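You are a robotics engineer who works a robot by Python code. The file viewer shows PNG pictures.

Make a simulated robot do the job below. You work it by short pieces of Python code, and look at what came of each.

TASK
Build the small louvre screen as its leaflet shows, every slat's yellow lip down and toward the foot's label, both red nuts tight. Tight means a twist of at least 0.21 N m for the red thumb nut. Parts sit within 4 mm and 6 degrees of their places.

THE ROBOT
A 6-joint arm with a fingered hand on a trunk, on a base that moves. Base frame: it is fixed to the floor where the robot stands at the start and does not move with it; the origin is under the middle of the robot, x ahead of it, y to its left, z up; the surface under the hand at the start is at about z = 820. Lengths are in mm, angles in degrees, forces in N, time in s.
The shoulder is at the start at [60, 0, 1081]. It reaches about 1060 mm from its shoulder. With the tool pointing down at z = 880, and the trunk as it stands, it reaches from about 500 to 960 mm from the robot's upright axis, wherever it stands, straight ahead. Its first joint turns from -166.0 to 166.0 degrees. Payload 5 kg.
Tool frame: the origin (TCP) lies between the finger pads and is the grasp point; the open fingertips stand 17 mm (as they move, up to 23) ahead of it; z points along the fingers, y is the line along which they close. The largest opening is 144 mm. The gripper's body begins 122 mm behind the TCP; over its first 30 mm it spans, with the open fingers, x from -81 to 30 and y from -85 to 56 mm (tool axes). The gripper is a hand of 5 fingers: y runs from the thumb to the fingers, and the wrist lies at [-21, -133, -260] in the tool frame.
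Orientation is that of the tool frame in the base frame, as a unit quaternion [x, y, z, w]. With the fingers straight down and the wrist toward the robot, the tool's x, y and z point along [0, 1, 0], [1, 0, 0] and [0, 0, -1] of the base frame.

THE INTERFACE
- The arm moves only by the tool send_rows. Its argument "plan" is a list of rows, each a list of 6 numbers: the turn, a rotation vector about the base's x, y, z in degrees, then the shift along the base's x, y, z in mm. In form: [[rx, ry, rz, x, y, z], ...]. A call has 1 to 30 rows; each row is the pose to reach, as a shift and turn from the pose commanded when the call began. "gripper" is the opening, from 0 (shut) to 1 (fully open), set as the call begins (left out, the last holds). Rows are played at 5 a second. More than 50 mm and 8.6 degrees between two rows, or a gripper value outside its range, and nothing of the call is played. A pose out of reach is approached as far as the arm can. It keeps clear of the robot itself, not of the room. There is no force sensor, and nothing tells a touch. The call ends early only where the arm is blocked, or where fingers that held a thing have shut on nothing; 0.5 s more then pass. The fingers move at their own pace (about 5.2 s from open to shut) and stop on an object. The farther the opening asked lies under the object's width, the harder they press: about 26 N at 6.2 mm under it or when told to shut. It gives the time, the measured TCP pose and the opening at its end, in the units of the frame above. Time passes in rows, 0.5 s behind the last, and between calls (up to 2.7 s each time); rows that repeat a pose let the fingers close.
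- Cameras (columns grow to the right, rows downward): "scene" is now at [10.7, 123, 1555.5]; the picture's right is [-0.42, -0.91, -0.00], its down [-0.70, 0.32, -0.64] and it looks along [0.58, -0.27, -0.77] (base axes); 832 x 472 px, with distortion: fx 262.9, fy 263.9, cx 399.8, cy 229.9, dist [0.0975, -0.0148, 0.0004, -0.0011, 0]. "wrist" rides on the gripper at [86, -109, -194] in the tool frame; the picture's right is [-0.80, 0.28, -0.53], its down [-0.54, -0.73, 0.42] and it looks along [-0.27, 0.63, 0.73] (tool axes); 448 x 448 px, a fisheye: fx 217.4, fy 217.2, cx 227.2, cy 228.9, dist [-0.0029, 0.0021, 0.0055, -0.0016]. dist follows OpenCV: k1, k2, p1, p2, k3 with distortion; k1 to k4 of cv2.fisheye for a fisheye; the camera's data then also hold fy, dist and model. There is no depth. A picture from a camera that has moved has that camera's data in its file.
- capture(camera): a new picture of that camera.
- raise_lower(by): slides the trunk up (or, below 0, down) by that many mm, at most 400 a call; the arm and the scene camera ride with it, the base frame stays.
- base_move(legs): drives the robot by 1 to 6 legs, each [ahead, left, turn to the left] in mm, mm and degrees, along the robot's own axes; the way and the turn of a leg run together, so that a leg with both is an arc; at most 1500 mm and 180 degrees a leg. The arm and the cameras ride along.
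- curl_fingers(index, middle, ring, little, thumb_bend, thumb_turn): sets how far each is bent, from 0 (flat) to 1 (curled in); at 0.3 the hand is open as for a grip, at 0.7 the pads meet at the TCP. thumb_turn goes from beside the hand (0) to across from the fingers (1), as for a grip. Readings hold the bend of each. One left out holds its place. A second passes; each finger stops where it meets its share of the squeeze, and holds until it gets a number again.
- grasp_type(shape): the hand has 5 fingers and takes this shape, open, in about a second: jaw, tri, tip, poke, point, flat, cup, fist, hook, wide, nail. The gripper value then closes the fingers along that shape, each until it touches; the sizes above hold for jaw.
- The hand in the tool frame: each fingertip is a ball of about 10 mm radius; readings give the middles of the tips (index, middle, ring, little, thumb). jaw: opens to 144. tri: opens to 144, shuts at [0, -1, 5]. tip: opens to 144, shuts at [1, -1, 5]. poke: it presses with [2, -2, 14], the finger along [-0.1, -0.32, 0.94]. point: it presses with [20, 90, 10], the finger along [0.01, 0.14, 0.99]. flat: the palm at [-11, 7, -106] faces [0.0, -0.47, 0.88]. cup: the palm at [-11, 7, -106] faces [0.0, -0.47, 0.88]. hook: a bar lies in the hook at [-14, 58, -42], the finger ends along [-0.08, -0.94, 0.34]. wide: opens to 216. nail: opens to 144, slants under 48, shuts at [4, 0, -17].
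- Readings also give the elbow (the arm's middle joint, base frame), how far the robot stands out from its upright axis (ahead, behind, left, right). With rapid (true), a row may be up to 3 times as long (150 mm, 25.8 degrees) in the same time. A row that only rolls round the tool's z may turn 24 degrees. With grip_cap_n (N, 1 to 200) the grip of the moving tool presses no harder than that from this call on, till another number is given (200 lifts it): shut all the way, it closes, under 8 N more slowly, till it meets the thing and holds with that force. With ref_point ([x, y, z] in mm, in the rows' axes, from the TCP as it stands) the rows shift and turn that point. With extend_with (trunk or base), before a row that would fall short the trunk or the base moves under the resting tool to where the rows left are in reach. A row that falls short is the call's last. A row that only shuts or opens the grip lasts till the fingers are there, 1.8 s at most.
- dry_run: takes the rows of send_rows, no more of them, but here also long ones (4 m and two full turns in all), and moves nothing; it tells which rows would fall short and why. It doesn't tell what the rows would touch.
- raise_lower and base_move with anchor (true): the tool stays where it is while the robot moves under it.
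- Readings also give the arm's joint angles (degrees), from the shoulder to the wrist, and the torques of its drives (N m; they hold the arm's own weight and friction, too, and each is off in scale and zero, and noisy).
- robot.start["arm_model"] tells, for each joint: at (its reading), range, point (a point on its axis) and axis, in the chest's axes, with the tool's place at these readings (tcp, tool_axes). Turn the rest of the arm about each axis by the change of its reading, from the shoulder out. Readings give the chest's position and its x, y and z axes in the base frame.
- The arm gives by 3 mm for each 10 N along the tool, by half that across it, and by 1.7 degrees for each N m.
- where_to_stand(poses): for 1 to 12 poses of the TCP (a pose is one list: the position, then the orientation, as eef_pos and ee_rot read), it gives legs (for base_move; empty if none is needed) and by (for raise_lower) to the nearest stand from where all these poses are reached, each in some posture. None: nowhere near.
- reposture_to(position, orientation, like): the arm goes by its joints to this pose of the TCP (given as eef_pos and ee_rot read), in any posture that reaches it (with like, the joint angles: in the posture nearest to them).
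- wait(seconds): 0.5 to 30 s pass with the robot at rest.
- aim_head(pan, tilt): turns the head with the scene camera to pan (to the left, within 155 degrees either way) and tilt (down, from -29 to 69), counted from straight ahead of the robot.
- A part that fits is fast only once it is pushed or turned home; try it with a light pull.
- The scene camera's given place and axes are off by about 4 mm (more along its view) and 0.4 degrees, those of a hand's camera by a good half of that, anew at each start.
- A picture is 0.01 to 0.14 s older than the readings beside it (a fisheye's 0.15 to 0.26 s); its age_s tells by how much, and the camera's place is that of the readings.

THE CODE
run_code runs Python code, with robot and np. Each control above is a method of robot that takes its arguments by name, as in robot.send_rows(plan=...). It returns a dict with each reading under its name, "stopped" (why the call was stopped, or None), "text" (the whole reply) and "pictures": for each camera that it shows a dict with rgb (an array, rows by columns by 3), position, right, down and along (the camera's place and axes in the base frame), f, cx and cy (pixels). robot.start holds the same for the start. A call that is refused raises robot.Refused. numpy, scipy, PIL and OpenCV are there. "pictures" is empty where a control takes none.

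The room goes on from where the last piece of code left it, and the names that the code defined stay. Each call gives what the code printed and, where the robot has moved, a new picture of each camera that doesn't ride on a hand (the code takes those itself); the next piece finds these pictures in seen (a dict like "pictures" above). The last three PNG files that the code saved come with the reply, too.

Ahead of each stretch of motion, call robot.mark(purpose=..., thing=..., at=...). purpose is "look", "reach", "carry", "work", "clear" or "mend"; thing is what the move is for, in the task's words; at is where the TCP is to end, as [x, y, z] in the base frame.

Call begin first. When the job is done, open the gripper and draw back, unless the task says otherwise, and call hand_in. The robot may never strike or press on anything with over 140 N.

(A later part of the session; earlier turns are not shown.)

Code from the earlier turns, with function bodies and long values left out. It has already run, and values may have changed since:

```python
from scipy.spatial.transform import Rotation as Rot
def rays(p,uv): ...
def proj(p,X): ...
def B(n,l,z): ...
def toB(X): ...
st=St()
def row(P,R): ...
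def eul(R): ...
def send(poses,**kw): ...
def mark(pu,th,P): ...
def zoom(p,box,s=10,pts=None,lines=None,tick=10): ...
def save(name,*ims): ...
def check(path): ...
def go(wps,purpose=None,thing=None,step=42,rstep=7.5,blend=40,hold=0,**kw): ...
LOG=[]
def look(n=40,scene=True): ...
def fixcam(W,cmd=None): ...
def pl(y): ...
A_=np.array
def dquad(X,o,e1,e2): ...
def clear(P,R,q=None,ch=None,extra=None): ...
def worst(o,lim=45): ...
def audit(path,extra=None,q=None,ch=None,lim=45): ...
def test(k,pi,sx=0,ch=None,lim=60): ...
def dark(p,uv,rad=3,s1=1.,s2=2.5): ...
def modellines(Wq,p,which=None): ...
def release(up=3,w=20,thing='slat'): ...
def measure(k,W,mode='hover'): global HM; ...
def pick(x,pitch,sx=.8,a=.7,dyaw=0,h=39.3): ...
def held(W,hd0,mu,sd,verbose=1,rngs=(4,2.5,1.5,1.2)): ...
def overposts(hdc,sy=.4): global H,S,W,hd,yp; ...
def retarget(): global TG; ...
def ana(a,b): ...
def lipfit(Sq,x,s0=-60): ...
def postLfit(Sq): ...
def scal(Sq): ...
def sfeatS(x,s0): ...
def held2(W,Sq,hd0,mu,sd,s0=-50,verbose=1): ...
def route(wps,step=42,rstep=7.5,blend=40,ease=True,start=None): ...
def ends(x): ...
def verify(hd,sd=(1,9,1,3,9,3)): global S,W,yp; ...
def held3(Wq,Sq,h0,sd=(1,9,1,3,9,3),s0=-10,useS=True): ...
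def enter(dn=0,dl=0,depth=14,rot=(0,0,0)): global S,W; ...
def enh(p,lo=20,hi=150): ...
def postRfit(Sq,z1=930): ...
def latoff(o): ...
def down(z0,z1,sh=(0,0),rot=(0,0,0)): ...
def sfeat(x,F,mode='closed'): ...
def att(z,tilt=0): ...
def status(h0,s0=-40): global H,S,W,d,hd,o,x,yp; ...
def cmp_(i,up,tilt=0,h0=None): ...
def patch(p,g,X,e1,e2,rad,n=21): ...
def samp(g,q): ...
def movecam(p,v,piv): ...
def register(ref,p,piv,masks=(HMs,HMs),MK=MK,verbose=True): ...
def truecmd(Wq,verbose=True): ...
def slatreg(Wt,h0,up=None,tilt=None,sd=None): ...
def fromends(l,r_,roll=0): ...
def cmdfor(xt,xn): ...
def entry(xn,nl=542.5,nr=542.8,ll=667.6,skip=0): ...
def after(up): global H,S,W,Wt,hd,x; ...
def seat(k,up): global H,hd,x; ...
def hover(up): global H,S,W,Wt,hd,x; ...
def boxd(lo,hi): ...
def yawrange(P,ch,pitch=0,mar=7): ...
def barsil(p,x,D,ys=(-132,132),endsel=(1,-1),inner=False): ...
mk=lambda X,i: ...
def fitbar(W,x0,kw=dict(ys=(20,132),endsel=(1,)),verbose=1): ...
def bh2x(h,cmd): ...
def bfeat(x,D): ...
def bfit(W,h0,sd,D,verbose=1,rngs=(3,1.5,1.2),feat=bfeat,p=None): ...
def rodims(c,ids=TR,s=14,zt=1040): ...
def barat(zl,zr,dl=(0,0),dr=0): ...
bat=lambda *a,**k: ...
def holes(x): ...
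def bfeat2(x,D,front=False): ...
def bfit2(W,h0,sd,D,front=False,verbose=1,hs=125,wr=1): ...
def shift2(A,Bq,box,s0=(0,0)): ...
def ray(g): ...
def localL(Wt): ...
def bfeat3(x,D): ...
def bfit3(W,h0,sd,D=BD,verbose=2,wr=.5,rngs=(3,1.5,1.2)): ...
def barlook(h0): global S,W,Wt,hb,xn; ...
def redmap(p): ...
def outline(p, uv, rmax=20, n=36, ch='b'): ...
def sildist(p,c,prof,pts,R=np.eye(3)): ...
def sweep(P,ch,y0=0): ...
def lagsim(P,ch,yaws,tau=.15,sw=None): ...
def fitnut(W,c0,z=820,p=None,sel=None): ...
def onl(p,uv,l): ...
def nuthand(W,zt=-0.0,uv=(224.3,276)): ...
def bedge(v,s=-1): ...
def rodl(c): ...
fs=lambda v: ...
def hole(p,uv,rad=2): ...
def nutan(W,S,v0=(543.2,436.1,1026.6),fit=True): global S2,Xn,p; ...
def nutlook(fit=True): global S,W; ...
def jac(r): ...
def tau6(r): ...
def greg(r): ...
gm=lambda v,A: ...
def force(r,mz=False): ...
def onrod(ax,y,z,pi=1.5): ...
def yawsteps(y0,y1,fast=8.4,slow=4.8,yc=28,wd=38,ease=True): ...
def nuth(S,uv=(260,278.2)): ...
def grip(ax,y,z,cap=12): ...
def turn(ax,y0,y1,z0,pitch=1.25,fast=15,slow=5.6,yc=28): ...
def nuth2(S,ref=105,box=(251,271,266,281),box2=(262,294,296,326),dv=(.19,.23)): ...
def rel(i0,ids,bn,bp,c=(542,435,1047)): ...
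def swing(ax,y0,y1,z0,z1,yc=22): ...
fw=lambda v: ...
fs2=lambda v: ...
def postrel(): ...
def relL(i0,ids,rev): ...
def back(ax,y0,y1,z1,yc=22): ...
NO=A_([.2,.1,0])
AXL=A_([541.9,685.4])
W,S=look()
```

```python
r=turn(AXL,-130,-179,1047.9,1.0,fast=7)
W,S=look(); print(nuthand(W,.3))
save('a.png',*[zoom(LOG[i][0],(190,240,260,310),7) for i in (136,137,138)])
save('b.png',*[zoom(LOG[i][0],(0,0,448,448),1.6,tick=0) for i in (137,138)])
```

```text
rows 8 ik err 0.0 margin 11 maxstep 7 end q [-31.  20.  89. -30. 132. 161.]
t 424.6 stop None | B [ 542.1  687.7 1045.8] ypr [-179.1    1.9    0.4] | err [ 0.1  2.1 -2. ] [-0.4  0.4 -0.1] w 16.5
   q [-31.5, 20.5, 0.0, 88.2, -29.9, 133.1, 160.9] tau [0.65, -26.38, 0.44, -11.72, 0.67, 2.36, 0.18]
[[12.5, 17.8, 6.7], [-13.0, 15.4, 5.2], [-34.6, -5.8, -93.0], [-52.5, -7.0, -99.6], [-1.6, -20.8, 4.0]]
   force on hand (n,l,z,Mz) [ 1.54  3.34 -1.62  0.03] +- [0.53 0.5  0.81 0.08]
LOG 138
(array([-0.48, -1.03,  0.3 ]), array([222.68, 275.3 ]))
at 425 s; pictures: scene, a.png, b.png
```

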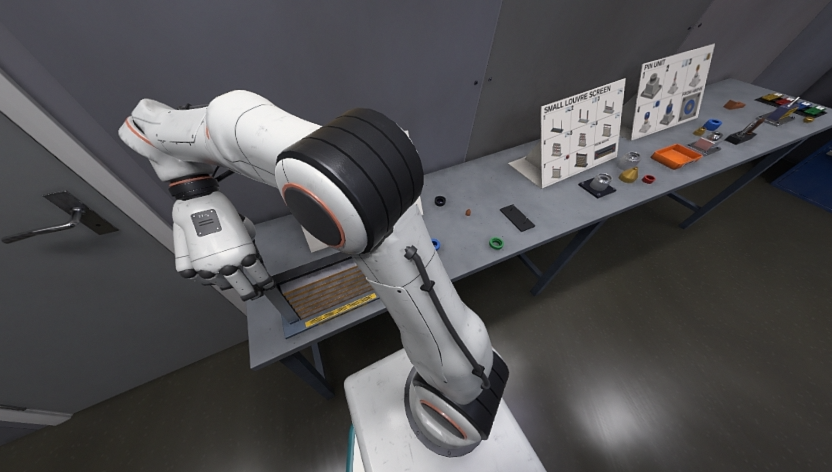

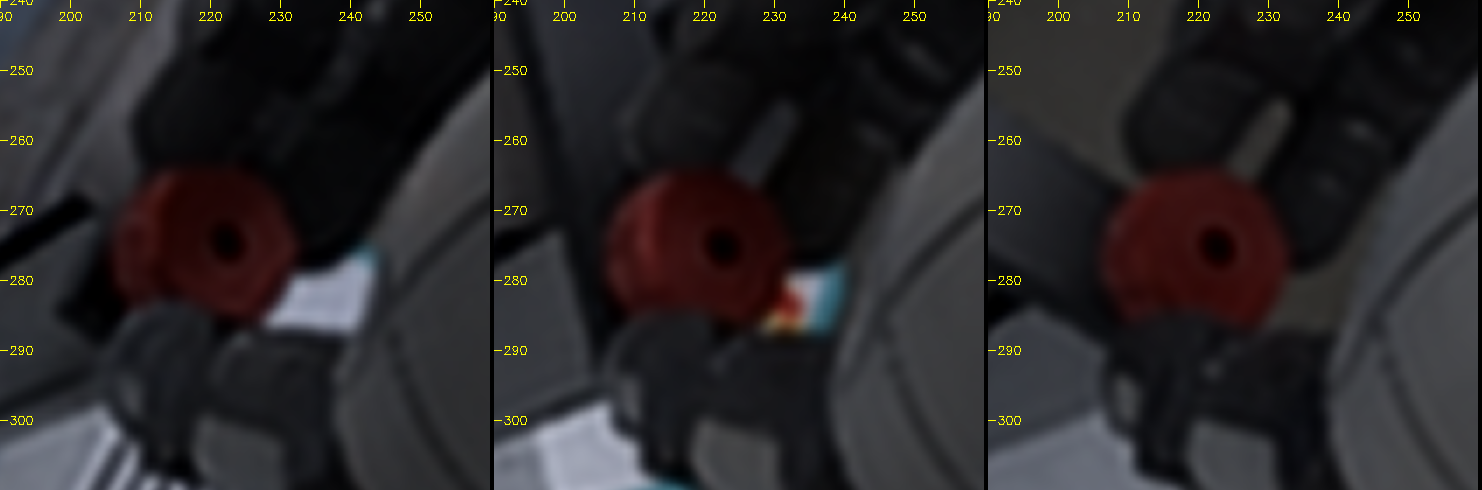

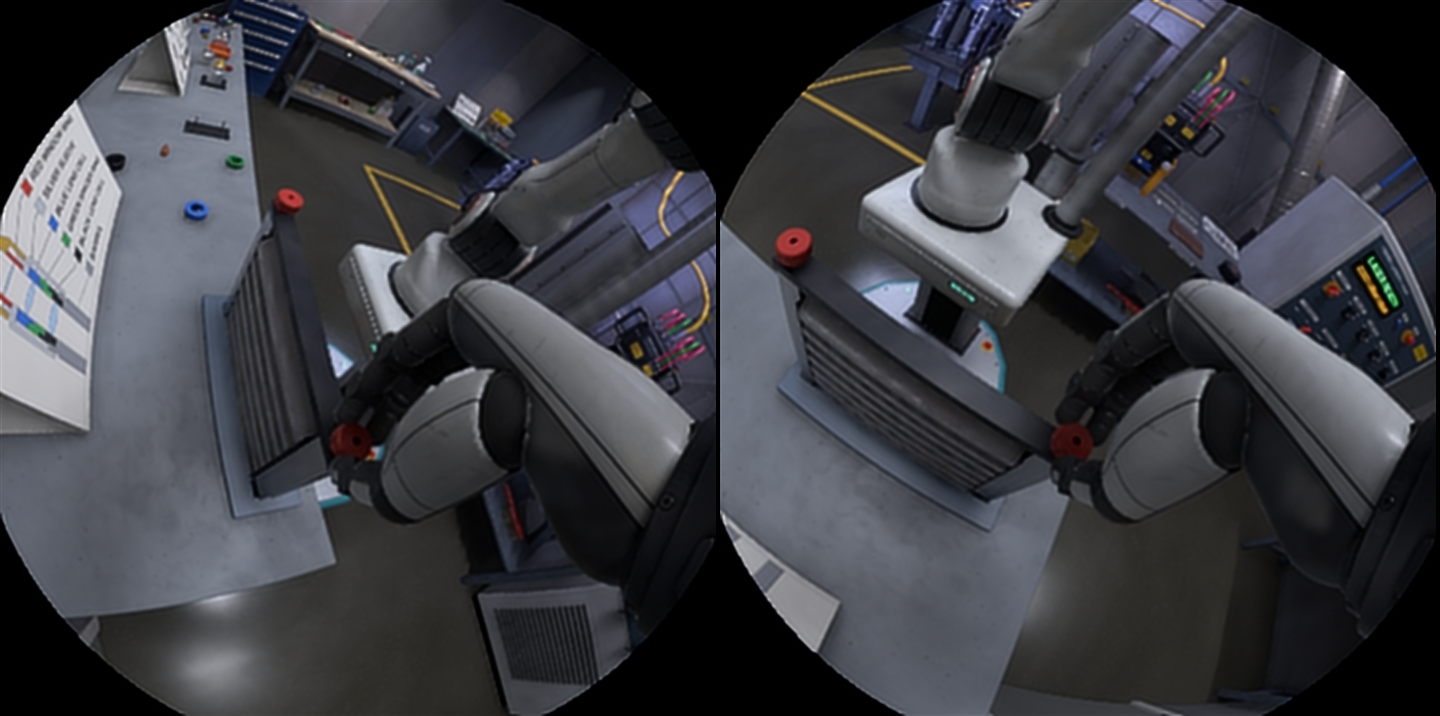

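```python
import io,contextlib
for i in range(112,139):
    W=LOG[i][0]; r=W['r']; P,R=W['cmd']
    with contextlib.redirect_stdout(io.StringIO()): f=force(r,True)
    Rm=Rot.from_quat(r['ee_rot']).as_matrix(); e=toB(Rot.from_matrix(Rm@R.T).as_rotvec(degrees=True))
    ft=np.array(r['fingertips'])
    print(i,r['time_s'],toB(P).round(1),'yaw',eul(R)[0].round(0),'w',r['width'],'F',f.round(2),'ey',e[2].round(2),'t7',r['joint torques'][6],ft[0],ft[1],ft[4])
c=robot.capture(camera='wrist'); print(c.keys()); print(c['text'])
```

```text
112 332.8 [ 541.8  435.3 1046.1] yaw -174.0 w 18.7 F [ 1.36 -4.31 -0.17  0.17] ey -0.1 t7 -0.12 [12.2 15.7  5.1] [-11.2  18.6   5.2] [ -1.7 -23.1   2.9]
113 336.0 [ 542.2  436.  1046.4] yaw -104.0 w 43.1 F [ 0.26 -0.5   1.13  0.04] ey 0.26 t7 -0.03 [12.6 31.   4.8] [-11.3  31.    4.9] [ -0.5 -32.7   3.6]
114 337.9 [ 542.2  436.  1046.4] yaw -104.0 w 17.0 F [0.12 2.05 1.9  0.1 ] ey 0.15 t7 0.09 [12.8 17.8  5. ] [-12.3  16.8   5.9] [ -0.5 -21.8   3.6]
115 340.4 [ 542.   434.9 1046.2] yaw -174.0 w 16.1 F [ 1.97 -5.61  1.42  0.34] ey 0.64 t7 -0.06 [13.5 14.6  5.1] [-13.7  18.7   5.9] [ -2.7 -21.4   3.6]
116 341.5 [ 542.1  434.5 1046.2] yaw 177.0 w 14.2 F [ -4.74 -11.77  -0.77   0.22] ey 0.29 t7 -0.53 [10.7  9.6  3.2] [-13.7  18.7   5.9] [ 11.3 -13.7   2.6]
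117 343.2 [ 542.1  434.5 1046.2] yaw 177.0 w 42.0 F [-0.09 -0.05 -0.78 -0.  ] ey 0.19 t7 -0.04 [11.4 30.3  5.1] [-11.8  30.2   5.9] [  0.  -31.8   3.9]
118 349.2 [ 649.2 -228.1  869.8] yaw -8.0 w 42.0 F [-0.22  0.19  0.26  0.  ] ey -0.04 t7 -0.01 [11.4 30.3  5.1] [-11.8  30.2   5.9] [  0.  -31.8   3.9]
119 350.3 [ 649.5 -224.6  837.8] yaw -8.0 w 42.0 F [-1.24  0.37  1.38 -0.04] ey 0.06 t7 -0.08 [11.4 30.3  5.1] [-11.8  30.2   5.9] [  0.  -31.8   3.9]
120 352.2 [ 649.5 -224.6  837.8] yaw -8.0 w 16.6 F [ 0.14 -0.07  0.39 -0.01] ey -0.15 t7 -0.04 [13.1 16.6  5.5] [-13.1  18.7   5.8] [ -0.4 -21.9   4.4]
121 353.9 [ 610. -150.  960.] yaw 15.0 w 17.0 F [ 0.74 -0.27 -1.1  -0.03] ey 0.25 t7 -0.02 [12.4 15.9  6.3] [-12.5  18.    5.6] [ -0.4 -21.9   4.4]
122 355.6 [611.2 103.2 961.5] yaw 15.0 w 17.0 F [-0.18  0.91  0.12  0.08] ey 0.0 t7 -0.03 [12.4 15.9  6.3] [-12.5  18.    5.6] [ -0.4 -21.9   4.4]
123 359.9 [ 550.9  698.4 1068. ] yaw 144.0 w 17.0 F [-0.61  0.23 -1.11  0.05] ey -0.16 t7 0.0 [12.4 15.9  6.3] [-12.5  18.    5.6] [ -0.4 -21.9   4.4]
124 361.6 [ 541.5  683.4 1064.5] yaw 144.0 w 17.2 F [-0.42  0.15 -0.37 -0.03] ey -0.16 t7 -0.08 [12.8 16.   5.5] [-13.8  18.3   5.2] [ -0.4 -21.9   4.4]
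125 362.4 [ 541.3  683.6 1058. ] yaw 144.0 w 17.2 F [-0.62  1.23  0.21 -0.02] ey -0.16 t7 -0.05 [12.8 16.   5.5] [-12.3  18.4   5.5] [ -0.4 -21.9   4.4]
126 363.2 [ 541.3  683.6 1048.5] yaw 144.0 w 16.9 F [0.04 1.7  6.23 0.07] ey -0.16 t7 0.01 [12.8 16.   5.5] [-12.3  18.4   5.5] [ -0.7 -20.7   4.1]
127 369.4 [ 541.9  684.5 1047.7] yaw -179.0 w 16.8 F [ 0.69 -2.49  6.34  0.01] ey -0.22 t7 -0.22 [13.  14.9  5.2] [-12.9  18.1   5.8] [ -0.9 -22.2   4.4]
128 375.7 [ 541.4  684.3 1049.6] yaw 143.0 w 39.6 F [ 0.62  0.05  0.21 -0.06] ey -0.2 t7 -0.03 [11.7 29.9  5.1] [-13.3  29.4   5.8] [ -0.6 -30.5   3.9]
129 383.8 [ 542.   684.2 1048.4] yaw -179.0 w 17.4 F [ 0.95  3.89 -0.73 -0.09] ey -0.06 t7 0.13 [12.  14.9  5.2] [-13.1  20.3   5.8] [ -2.4 -21.9   4. ]
130 390.3 [ 541.4  684.3 1049.7] yaw 143.0 w 39.8 F [ 0.45  0.18 -0.24 -0.05] ey -0.09 t7 -0.01 [12.8 29.4  5.4] [-13.   30.1   4.5] [  0.2 -30.4   3.3]
131 398.4 [ 542.   684.4 1048.6] yaw -179.0 w 18.3 F [ 0.27  0.86 -1.52 -0.14] ey -0.22 t7 -0.09 [11.9 16.   5. ] [-12.1  18.5   6.1] [ -1.2 -23.    3.2]
132 404.9 [ 541.4  684.3 1048.8] yaw 143.0 w 39.0 F [-0.19  0.14 -0.2   0.03] ey 0.14 t7 0.0 [13.5 30.1  5.7] [-12.1  30.3   6.4] [  0.  -30.8   3.8]
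133 412.9 [ 542.   684.3 1047.7] yaw -179.0 w 18.4 F [ 0.32 -1.47 -0.64  0.04] ey -0.22 t7 -0.11 [12.  16.4  5.6] [-12.8  20.1   6.3] [ -0.9 -22.7   4.3]
134 416.8 [ 541.7  685.3 1048.2] yaw -25.0 w 40.8 F [ 0.68  0.12 -0.61 -0.07] ey 0.13 t7 -0.08 [12.6 30.4  5.4] [-11.8  30.2   6.5] [ -0.4 -32.1   4. ]
135 418.4 [ 541.7  685.3 1048.2] yaw -25.0 w 18.0 F [ 0.2   0.05 -0.84 -0.  ] ey -0.09 t7 -0.04 [12.8 18.3  6. ] [-13.2  15.2   4.4] [  0.  -21.6   3.7]
136 420.6 [ 541.7  685.5 1048. ] yaw -85.0 w 17.2 F [-3.04  4.39 -0.98  0.11] ey -0.16 t7 0.28 [13.1 18.5  4.6] [-12.5  14.7   4.9] [ -0.1 -20.7   4.3]
137 422.5 [ 541.8  685.6 1047.9] yaw -130.0 w 16.6 F [ 0.97  4.91 -0.7   0.13] ey 0.06 t7 0.26 [12.5 17.8  6.7] [-12.5  14.7   4.9] [ -1.1 -21.2   4. ]
138 424.6 [ 542.   685.6 1047.8] yaw -179.0 w 16.5 F [ 1.54  3.34 -1.62  0.03] ey -0.07 t7 0.18 [12.5 17.8  6.7] [-13.   15.4   5.2] [ -1.6 -20.8   4. ]
dict_keys(['stopped', 'text', 'taken', 'pictures'])
taken
at 425 s; pictures: none, as the robot has not moved
```

```python
def redim(W,box=(200,258,242,294),s=9):
    im=W['rgb'].astype(np.float32); lin=(im/255)**2.2
    x=lin[...,0]-.5*(lin[...,1]+lin[...,2]); x=np.clip(x,0,None)**(1/2.2)
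    x0,y0,x1,y1=box; m=x[y0:y1,x0:x1].max(); g=np.clip(x/m*255,0,255).astype(np.uint8)
    return zoom({'rgb':np.dstack([g]*3)},box,s,tick=0)
def br(W,box=(200,258,242,294),s=9,g=2.2):
    return zoom({'rgb':np.clip(W['rgb'].astype(float)*g,0,255).astype(np.uint8)},box,s,tick=0)
save('a.png',*[np.vstack([redim(LOG[i][0]),br(LOG[i][0])]) for i in (135,136,137,138)])
save('b.png',*[np.vstack([redim(LOG[i][0]),br(LOG[i][0])]) for i in (112,114,115,116)])
save('c.png',zoom(LOG[138][0],(25,135,70,180),14),zoom(LOG[137][0],(160,105,205,150),14))
```

```text
at 425 s; pictures: a.png, b.png, c.png
```

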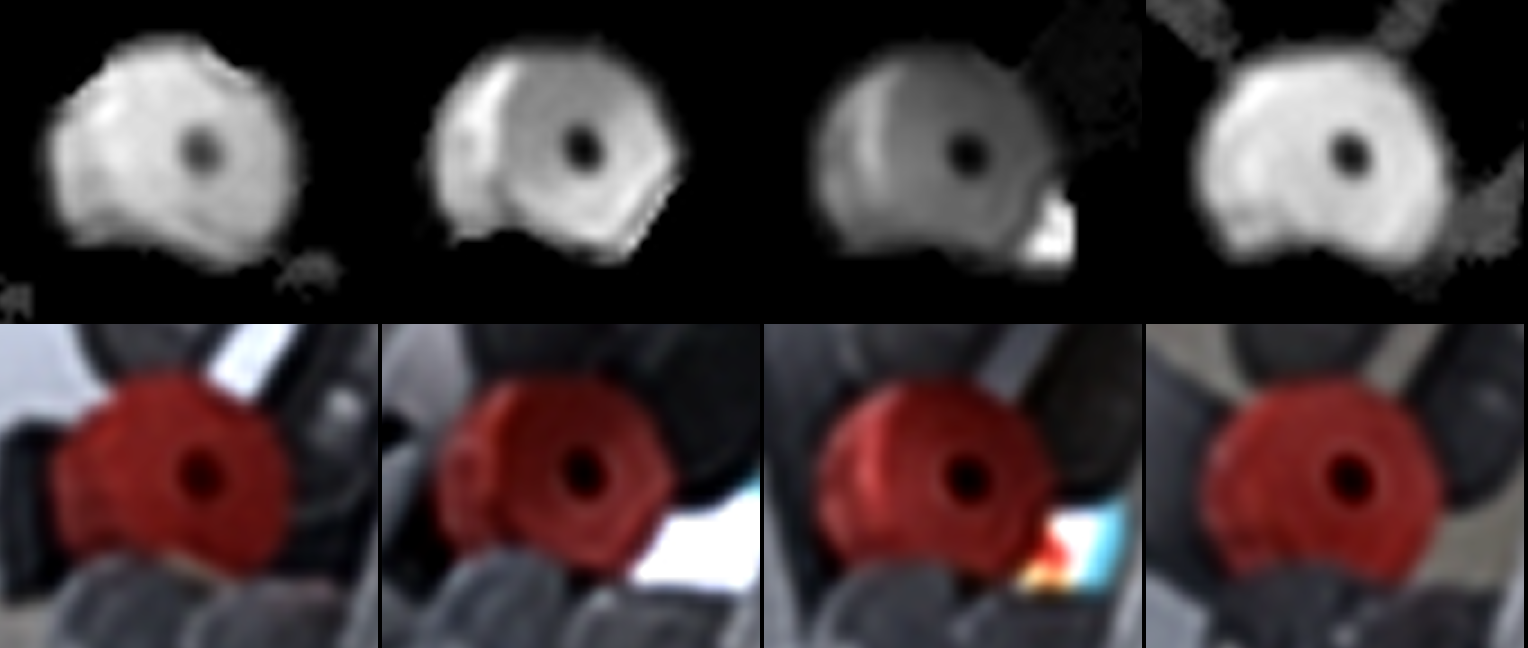

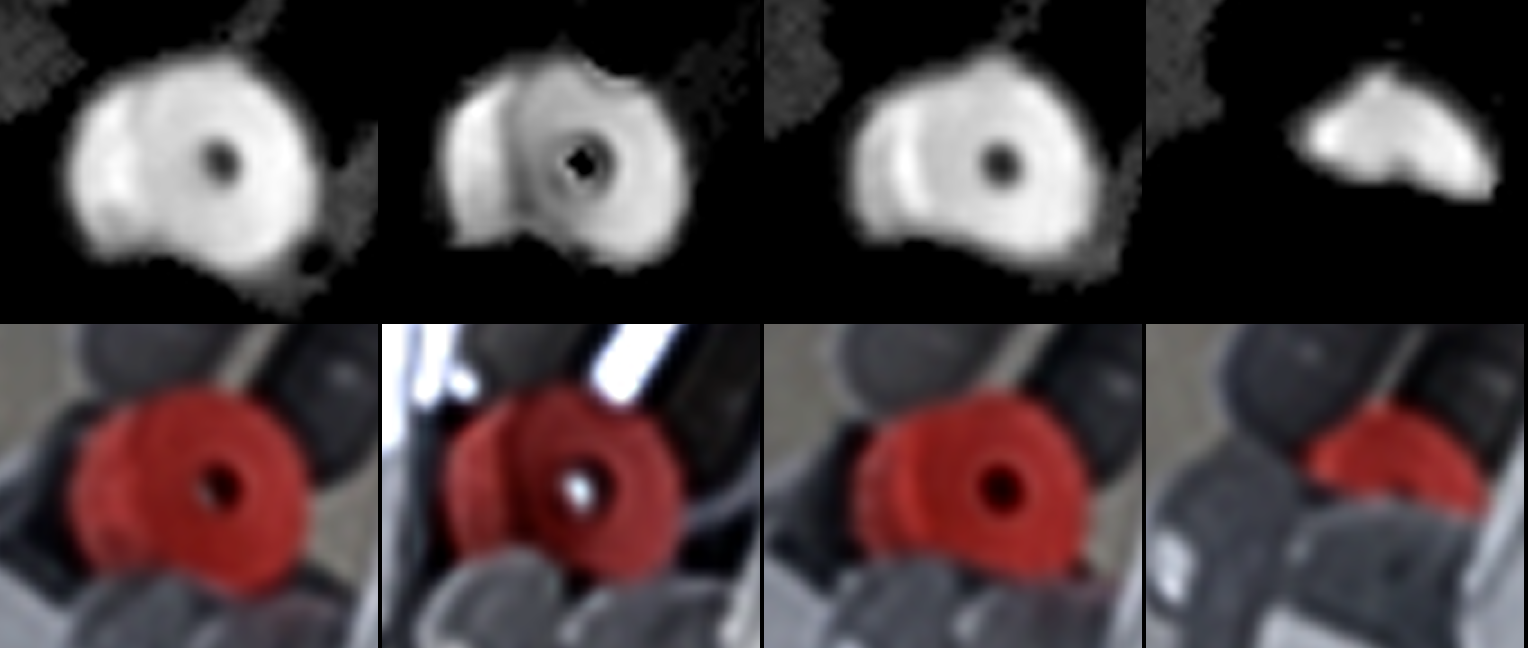

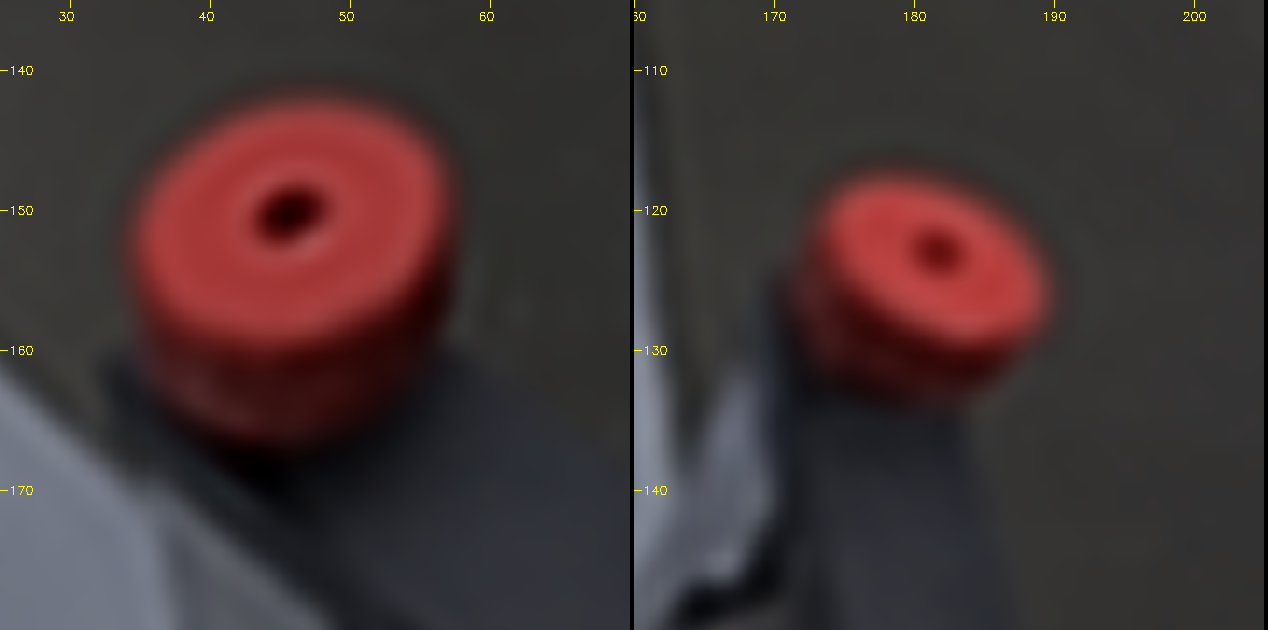

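```python
def tri_(obs):
    A=np.zeros((3,3)); b=np.zeros(3)
    for o,d in obs:
        M=np.eye(3)-np.outer(d,d); A+=M; b+=M@o
    X=np.linalg.solve(A,b); return toB(X).round(2),[np.linalg.norm(np.cross(X-o,d)).round(2) for o,d in obs]
def ob(i,uv=(224,276),fix=False):
    W=LOG[i][0]; p=fixcam(W) if fix else W; u=hole(p,A_(uv)); d=rays(p,u)[0]; return np.array(p['position']),d/np.linalg.norm(d)
for fix in (False,True):
    print('right',tri_([ob(i,fix=fix) for i in (112,113,114,115,117)]))
    print('right far',tri_([ob(138,(46,150),fix),ob(137,(181.7,123),fix),ob(136,(270,171),fix)]))
    print('left',tri_([ob(i,fix=fix) for i in (134,135,136,137,138)]))
for i in (112,113,114,115,117,132,133,134,135,136,137,138):
    W=LOG[i][0]; print(i,toB(W['cmd'][0]).round(1),toB(W['r']['eef_pos']).round(1),nuthand(W,.3)[0].round(2))
```

```text
right (array([ 542.28,  435.48, 1046.01]), [np.float64(1.29), np.float64(1.09), np.float64(1.05), np.float64(0.68), np.float64(0.88)])
right far (array([ 535.09,  435.68, 1044.8 ]), [np.float64(5.3), np.float64(3.05), np.float64(3.13)])
left (array([ 540.77,  685.21, 1044.44]), [np.float64(1.82), np.float64(1.14), np.float64(0.86), np.float64(2.09), np.float64(1.37)])
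right (array([ 542.51,  437.87, 1048.17]), [np.float64(1.04), np.float64(1.32), np.float64(1.28), np.float64(0.95), np.float64(1.17)])
right far (array([ 535.73,  437.57, 1046.67]), [np.float64(5.25), np.float64(3.04), np.float64(2.77)])
left (array([ 541.44,  685.75, 1047.04]), [np.float64(1.13), np.float64(0.66), np.float64(0.24), np.float64(0.75), np.float64(1.36)])
112 [ 541.8  435.3 1046.1] [ 541.7  433.3 1046.8] [-2.9  -0.74  0.3 ]
113 [ 542.2  436.  1046.4] [ 542.4  434.5 1047.9] [-2.53 -0.66  0.3 ]
114 [ 542.2  436.  1046.4] [ 541.8  436.5 1047.4] [-2.07  0.6   0.3 ]
115 [ 542.   434.9 1046.2] [ 544.7  432.3 1045.1] [-4.85  0.15  0.3 ]
117 [ 542.1  434.5 1046.2] [ 542.1  433.9 1046.5] [-3.66 -0.17  0.3 ]
132 [ 541.4  684.3 1048.8] [ 540.9  682.3 1048.6] [-3.38  0.07  0.3 ]
133 [ 542.   684.3 1047.7] [ 542.2  684.1 1046.3] [-4.15 -0.19  0.3 ]
134 [ 541.7  685.3 1048.2] [ 541.3  683.8 1047.5] [-0.37 -1.4   0.3 ]
135 [ 541.7  685.3 1048.2] [ 541.2  684.2 1047.3] [-0.02 -0.85  0.3 ]
136 [ 541.7  685.5 1048. ] [ 539.2  686.8 1046.9] [ 0.04 -0.42  0.3 ]
137 [ 541.8  685.6 1047.9] [ 540.7  688.6 1047. ] [-0.54 -0.85  0.3 ]
138 [ 542.   685.6 1047.8] [ 542.1  687.7 1045.8] [-0.48 -1.03  0.3 ]
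at 425 s; pictures: none, as the robot has not moved
```

```python
r=back(AXL,-179,-25,1047.8)
W,S=look(scene=False); print(nuthand(W,.3))
r=grip(AXL,-25,1047.8,cap=200)
r=turn(AXL,-25,-95,1047.8,1.0,fast=8)
W,S=look(); print(nuthand(W,.3))
save('a.png',*[np.vstack([redim(LOG[i][0]),br(LOG[i][0])]) for i in (136,137,139,140)])
```

```text
t 426.1 stop None | B [ 542.7  684.8 1046.2] ypr [-179.1    1.6    0.1] | err [ 0.7 -0.8 -1.6] [-0.2  0.1 -0.1] w 40.4
   q [-31.4, 20.3, 0.0, 88.4, -29.9, 132.9, 160.9] tau [-0.43, -25.41, 0.48, -12.86, 1.16, 2.05, -0.04]
rows 9 ik err 0.0 margin 21 maxstep 18 end q [-57. -10. 124. -64.  78.  77.]
t 428.5 stop None | B [ 539.9  684.5 1045.9] ypr [-25.    1.5   0.3] | err [-1.9 -0.8 -1.9] [ 0.3 -0.1  0. ] w 40.4
   q [-56.7, -10.3, 0.0, 124.4, -64.5, 78.0, 77.8] tau [-1.01, -14.48, 0.35, -14.95, -2.16, -0.46, -0.03]
   force on hand (n,l,z,Mz) [ 0.45  0.08 -0.35 -0.02] +- [0.56 0.4  0.83 0.06]
LOG 139
(array([ 0.16, -1.27,  0.3 ]), array([222.15, 275.22]))
t 430.9 stop None | B [ 539.5  684.6 1046. ] ypr [-25.    1.7   0.4] | err [-2.2 -0.6 -1.8] [ 0.3 -0.3  0. ] w 17.2
   q [-56.7, -10.3, 0.0, 124.5, -64.4, 77.9, 77.9] tau [0.53, -13.89, 0.01, -14.65, -2.46, -0.5, -0.03]
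[[13.7, 18.0, 5.1], [-13.2, 16.6, 5.2], [-35.4, -7.2, -93.2], [-51.9, -8.3, -100.1], [-0.5, -21.3, 3.9]]
   force on hand (n,l,z,Mz) [-2.18  1.34  1.44 -0.02] +- [0.56 0.4  0.83 0.06]
rows 10 ik err 0.0 margin 25 maxstep 6 end q [-51.  15.  96. -66. 127. 102.]
t 433.3 stop None | B [ 540.5  687.  1046.8] ypr [-94.8   1.5   0.3] | err [-1.2  1.5 -0.8] [-0.  -0.3  0.2] w 15.8
   q [-51.4, 14.4, 0.0, 96.4, -65.9, 127.1, 103.0] tau [2.4, -22.67, 0.02, -12.53, -2.72, 0.06, 0.35]
[[12.9, 17.8, 6.9], [-12.0, 15.6, 4.4], [-35.7, -6.1, -92.7], [-52.8, -8.4, -99.7], [-1.1, -21.4, 4.0]]
   force on hand (n,l,z,Mz) [-3.42  4.89  0.29  0.16] +- [0.37 0.58 0.82 0.06]
LOG 140
(array([ 0.01, -1.04,  0.3 ]), array([222.31, 275.1 ]))
at 433 s; pictures: scene, a.png
```

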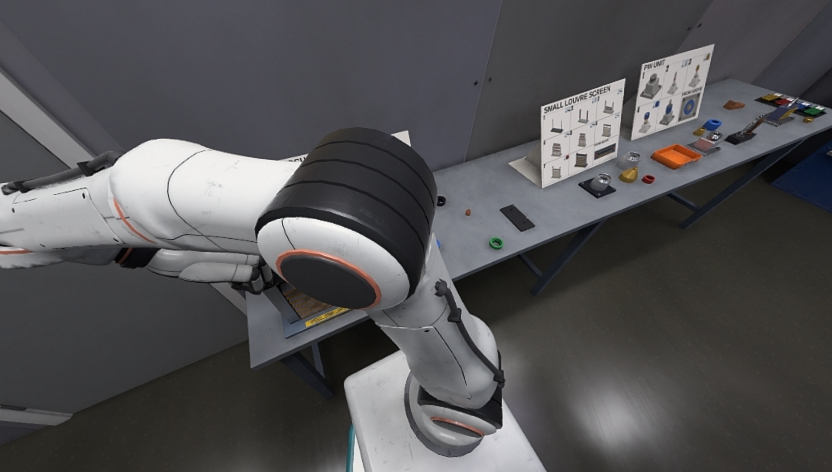

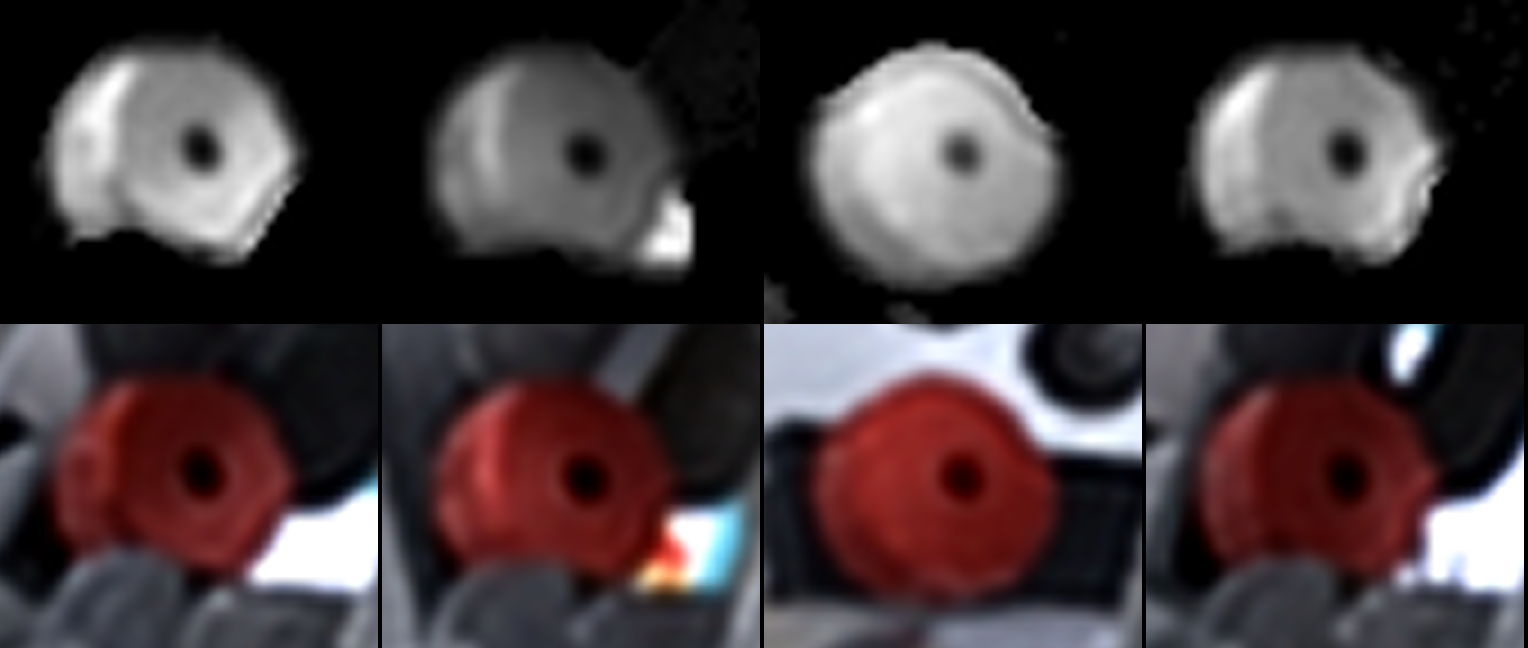

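```python
r=turn(AXL,-95,-140,1047.6,1.0,fast=7)
W,S=look(); print(nuthand(W,.3))
save('a.png',*[br(LOG[i][0],(195,240,255,310),6) for i in (135,137,140,141)])
save('b.png',*[br(LOG[i][0],(195,240,255,310),6) for i in (112,114,115,116)])
```

```text
rows 8 ik err 0.0 margin 21 maxstep 4 end q [-41.  22.  86. -56. 143. 124.]
t 435.2 stop None | B [ 542.   688.1 1046.3] ypr [-139.6    1.9    0.1] | err [ 0.2  2.5 -1.2] [-0.3  0.2  0.4] w 16.0
   q [-41.1, 22.3, 0.0, 85.7, -56.4, 143.8, 123.9] tau [2.36, -25.94, 0.13, -12.21, -1.26, 0.75, 0.39]
[[12.9, 17.8, 6.9], [-12.0, 15.6, 4.4], [-35.7, -6.1, -92.7], [-52.8, -8.4, -99.7], [-3.7, -21.0, 3.7]]
   force on hand (n,l,z,Mz) [-1.94  4.65 -0.3   0.24] +- [0.55 0.65 0.89 0.08]
LOG 141
(array([-0.7 , -1.09,  0.3 ]), array([222.83, 275.45]))
at 435 s; pictures: scene, a.png, b.png
```

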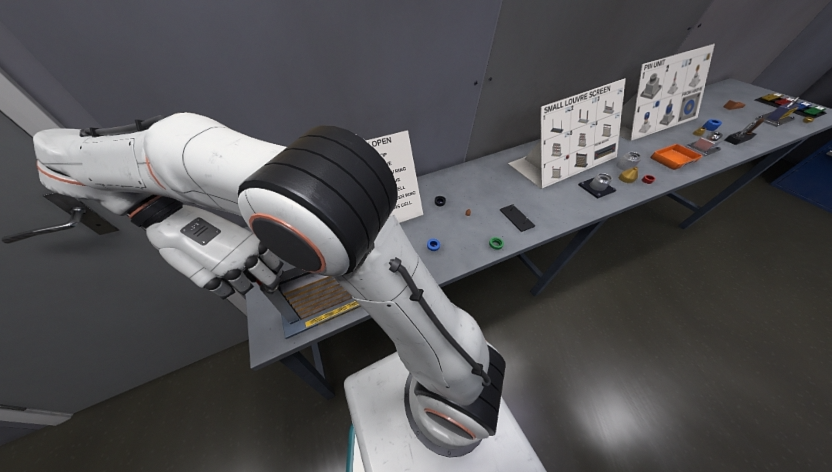

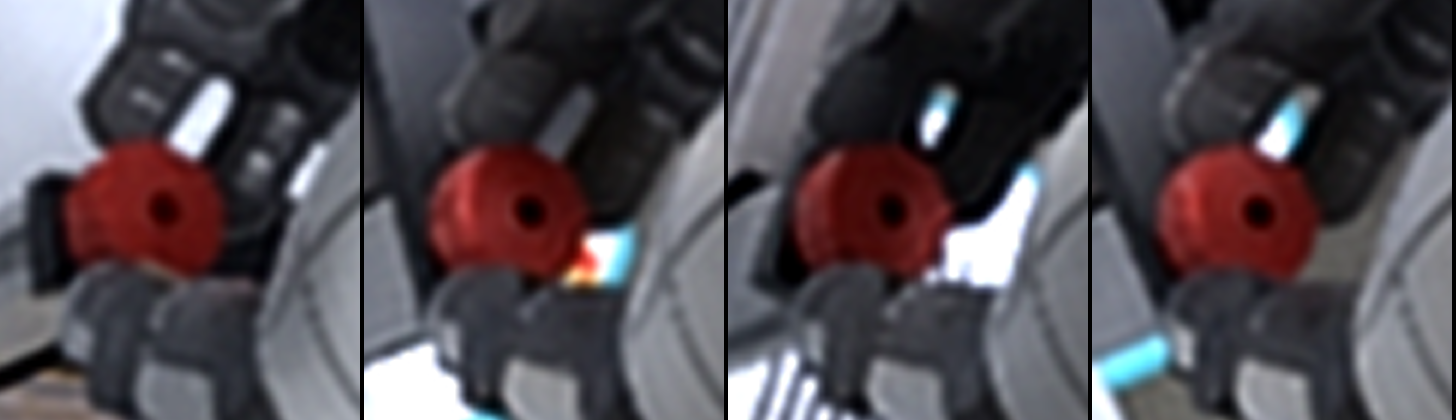

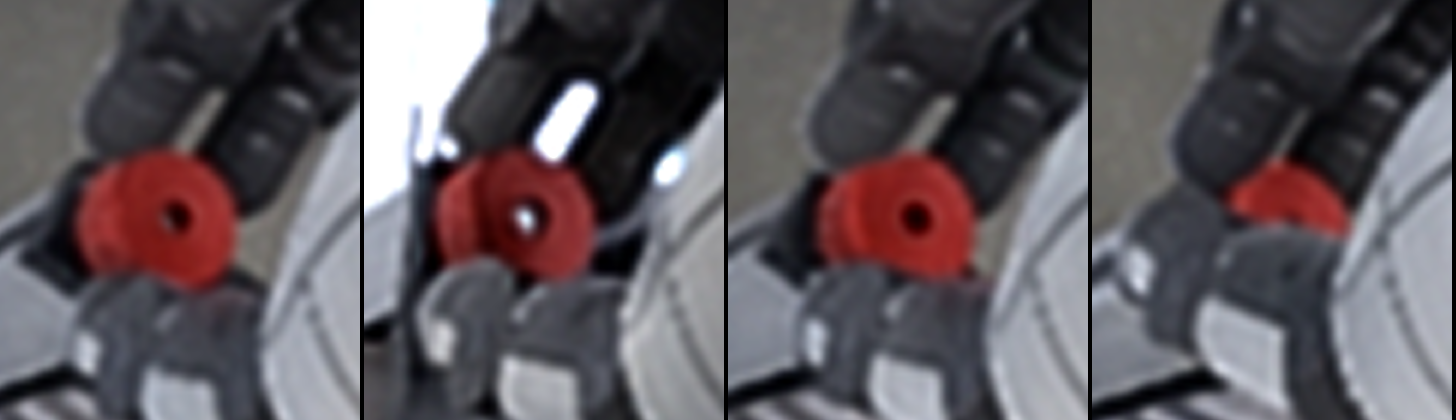

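```python
r=turn(AXL,-140,-165,1047.5,1.0,fast=6)
W,S=look(); print(nuthand(W,.3))
save('a.png',*[br(LOG[i][0],(195,240,255,310),6) for i in (135,140,141,142)])
save('b.png',*[zoom(LOG[i][0],(0,0,448,448),1.6,tick=0) for i in (141,142)])
```

```text
rows 6 ik err 0.0 margin 21 maxstep 5 end q [-34.  22.  86. -40. 139. 146.]
t 437.2 stop None | B [ 543.3  685.5 1045.4] ypr [-164.4    1.6    0.4] | err [ 1.3 -0.1 -2. ] [-0.4 -0.   0.6] w 16.0
   q [-34.9, 21.9, 0.0, 86.2, -40.8, 139.0, 146.2] tau [-0.64, -25.99, 0.52, -12.02, 0.84, 2.35, 0.32]
[[12.7, 16.2, 4.8], [-12.5, 17.7, 5.5], [-35.7, -6.1, -92.7], [-52.8, -8.4, -99.7], [2.2, -20.3, 4.3]]
   force on hand (n,l,z,Mz) [ 1.96  0.95 -0.38  0.34] +- [0.55 0.56 0.85 0.08]
LOG 142
(array([-4.47,  0.87,  0.3 ]), array([226.1 , 275.57]))
at 437 s; pictures: scene, a.png, b.png
```

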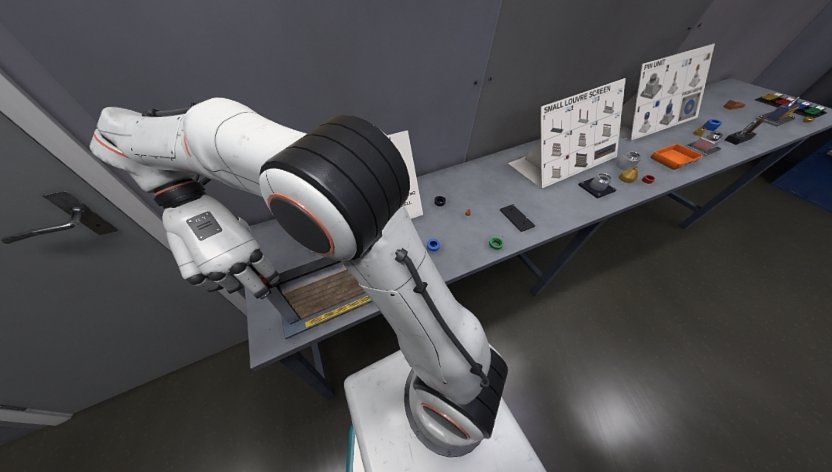

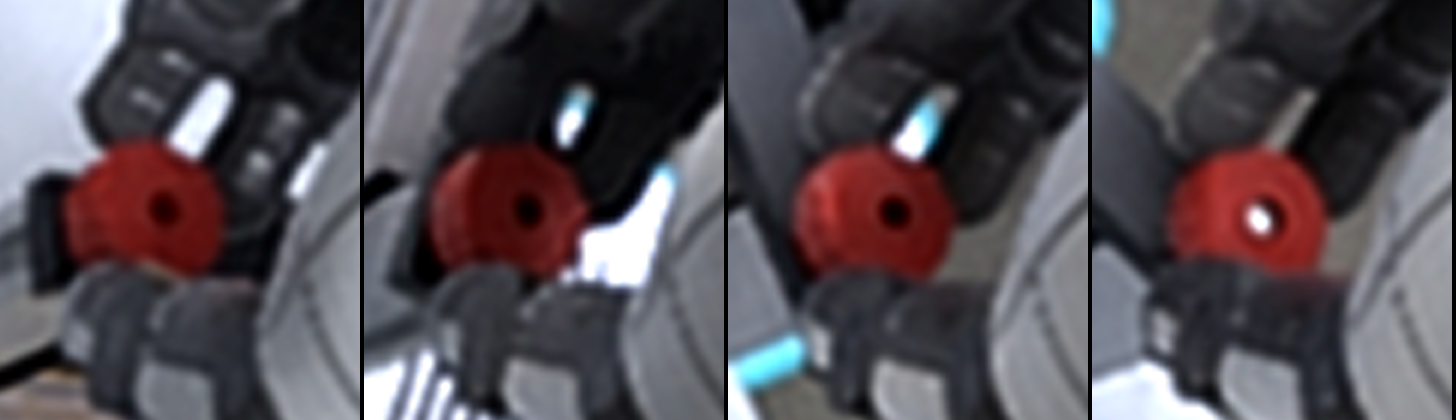

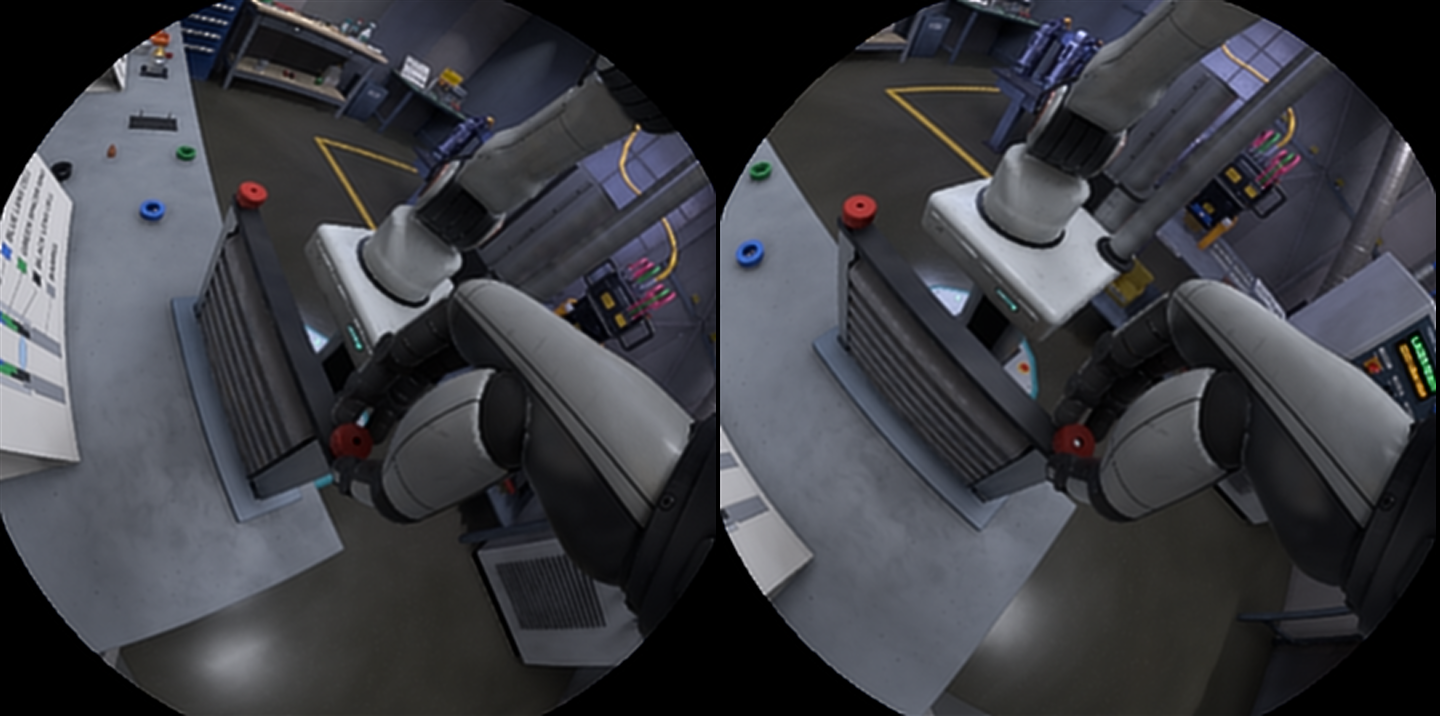

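```python
AXR=A_((542.3,436.6))
wps=[onrod(AXL,-165,1084),onrod(AXR,-135,1084),onrod(AXR,-135,1068)]
path=route(wps,34,7.5,14)
for p in path: print(toB(p[0]).round(1),eul(p[1]).round(1))
print(check(path)); print(audit(path))
p2=path+[onrod(AXR,-135,1047.6)]+[onrod(AXR,y,1047.6) for y in (-140,-147,-154,-161,-168)]
print(check(p2)); print(robot.dry_run(plan=[row(*p) for p in p2])['text'])
```

```text
[ 541.9  685.6 1066.7] [-165.     1.5   -0. ]
[ 542.   665.5 1084. ] [-162.6    1.5    0. ]
[ 542.   633.4 1084. ] [-158.7    1.5    0. ]
[ 542.   601.2 1084. ] [-154.8    1.5    0. ]
[ 542.1  569.1 1084. ] [-151.     1.5    0. ]
[ 542.1  537.  1084. ] [-147.1    1.5    0. ]
[ 542.2  504.9 1084. ] [-143.2    1.5    0. ]
[ 542.2  472.8 1084. ] [-139.3    1.5    0. ]
[ 542.2  441.2 1081.3] [-135.5    1.5   -0. ]
[ 542.2  436.8 1068.6] [-135.     1.5    0. ]
[ 542.2  436.8 1068. ] [-135.     1.5    0. ]
rows 11 ik err 0.0 margin 15 maxstep 7 end q [-18.   1. 110. -65. 131. 106.]
True
rows 11 ik 0.0 margin 15 end [-18.   1. 110. -65. 131. 106.] {'postR': (35, 'thumb', 0.96), 'rodR': (17, 'thumb', 0.96), 'postL': (35, 'thumb', 0.0), 'rodL': (16, 'thumb', 0.0), 'stack': (24, 'thumb', 0.0), 'nutR': (6, 'thumb', 0.93)}
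[-17.51   1.06 109.69 -64.54 130.64 106.21]
rows 17 ik err 0.0 margin 15 maxstep 7 end q [ -8.   7. 106. -52. 134. 127.]
True
every row is in reach
fingertips at the last pose, as now bent (base frame): [[673.0, 55.0, 1042.0], [681.0, 79.0, 1042.0], [715.0, 91.0, 1139.0], [723.0, 106.0, 1146.0], [712.0, 51.0, 1042.0]]
at 437 s; pictures: scene
```

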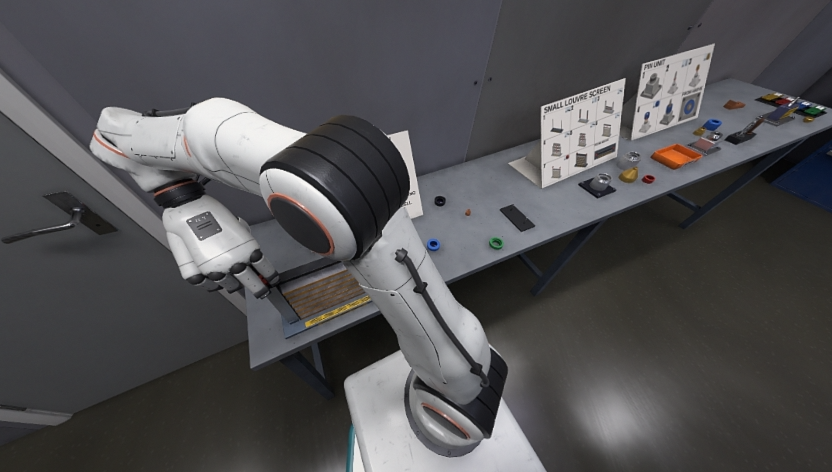

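```python
mark('clear','red nut',st.P)
r=send([(st.P,st.R)],gripper=40/144)
if r['width']<33: r=send([(st.P,st.R)]*2)
assert r['width']>=33
force(r,True)
r=go([onrod(AXL,-165,1084),onrod(AXR,-135,1084),onrod(AXR,-135,1068)],'reach','red nut',step=32,rstep=7.5,blend=14)
force(r,True)
W,S=look()
uv=proj(fixcam(W),[B(AXR[0],AXR[1],1047.3)])[0]; print(uv)
save('a.png',zoom(W,(180,225,280,325),8,pts=None),zoom(W,(0,0,448,448),1.6,tick=0))
```

```text
t 438.9 stop None | B [ 540.9  684.2 1046.1] ypr [-164.8    1.6    0.3] | err [-1.  -1.5 -1.3] [-0.3  0.   0.2] w 38.4
   q [-34.8, 21.8, 0.0, 86.4, -40.5, 138.9, 146.7] tau [-0.62, -25.61, 0.3, -12.88, 0.79, 1.86, -0.05]
   force on hand (n,l,z,Mz) [ 0.2  -0.28 -0.39 -0.01] +- [0.55 0.56 0.85 0.08]
rows 12 ik err 0.0 margin 15 maxstep 7 end q [-18.   1. 110. -65. 131. 106.]
t 441.5 stop None | B [ 542.2  435.1 1067.6] ypr [-135.2    1.5   -0.1] | err [-0.1 -1.7 -0.4] [ 0.   0.1 -0.2] w 38.4
   q [-17.4, 1.2, 0.0, 109.7, -64.6, 130.9, 106.2] tau [-0.95, -17.28, 0.41, -12.9, -1.11, 0.71, 0.01]
   force on hand (n,l,z,Mz) [ 0.28 -0.4  -1.19  0.04] +- [0.57 0.46 0.92 0.07]
LOG 143
[213.27 279.04]
at 442 s; pictures: scene, a.png
```

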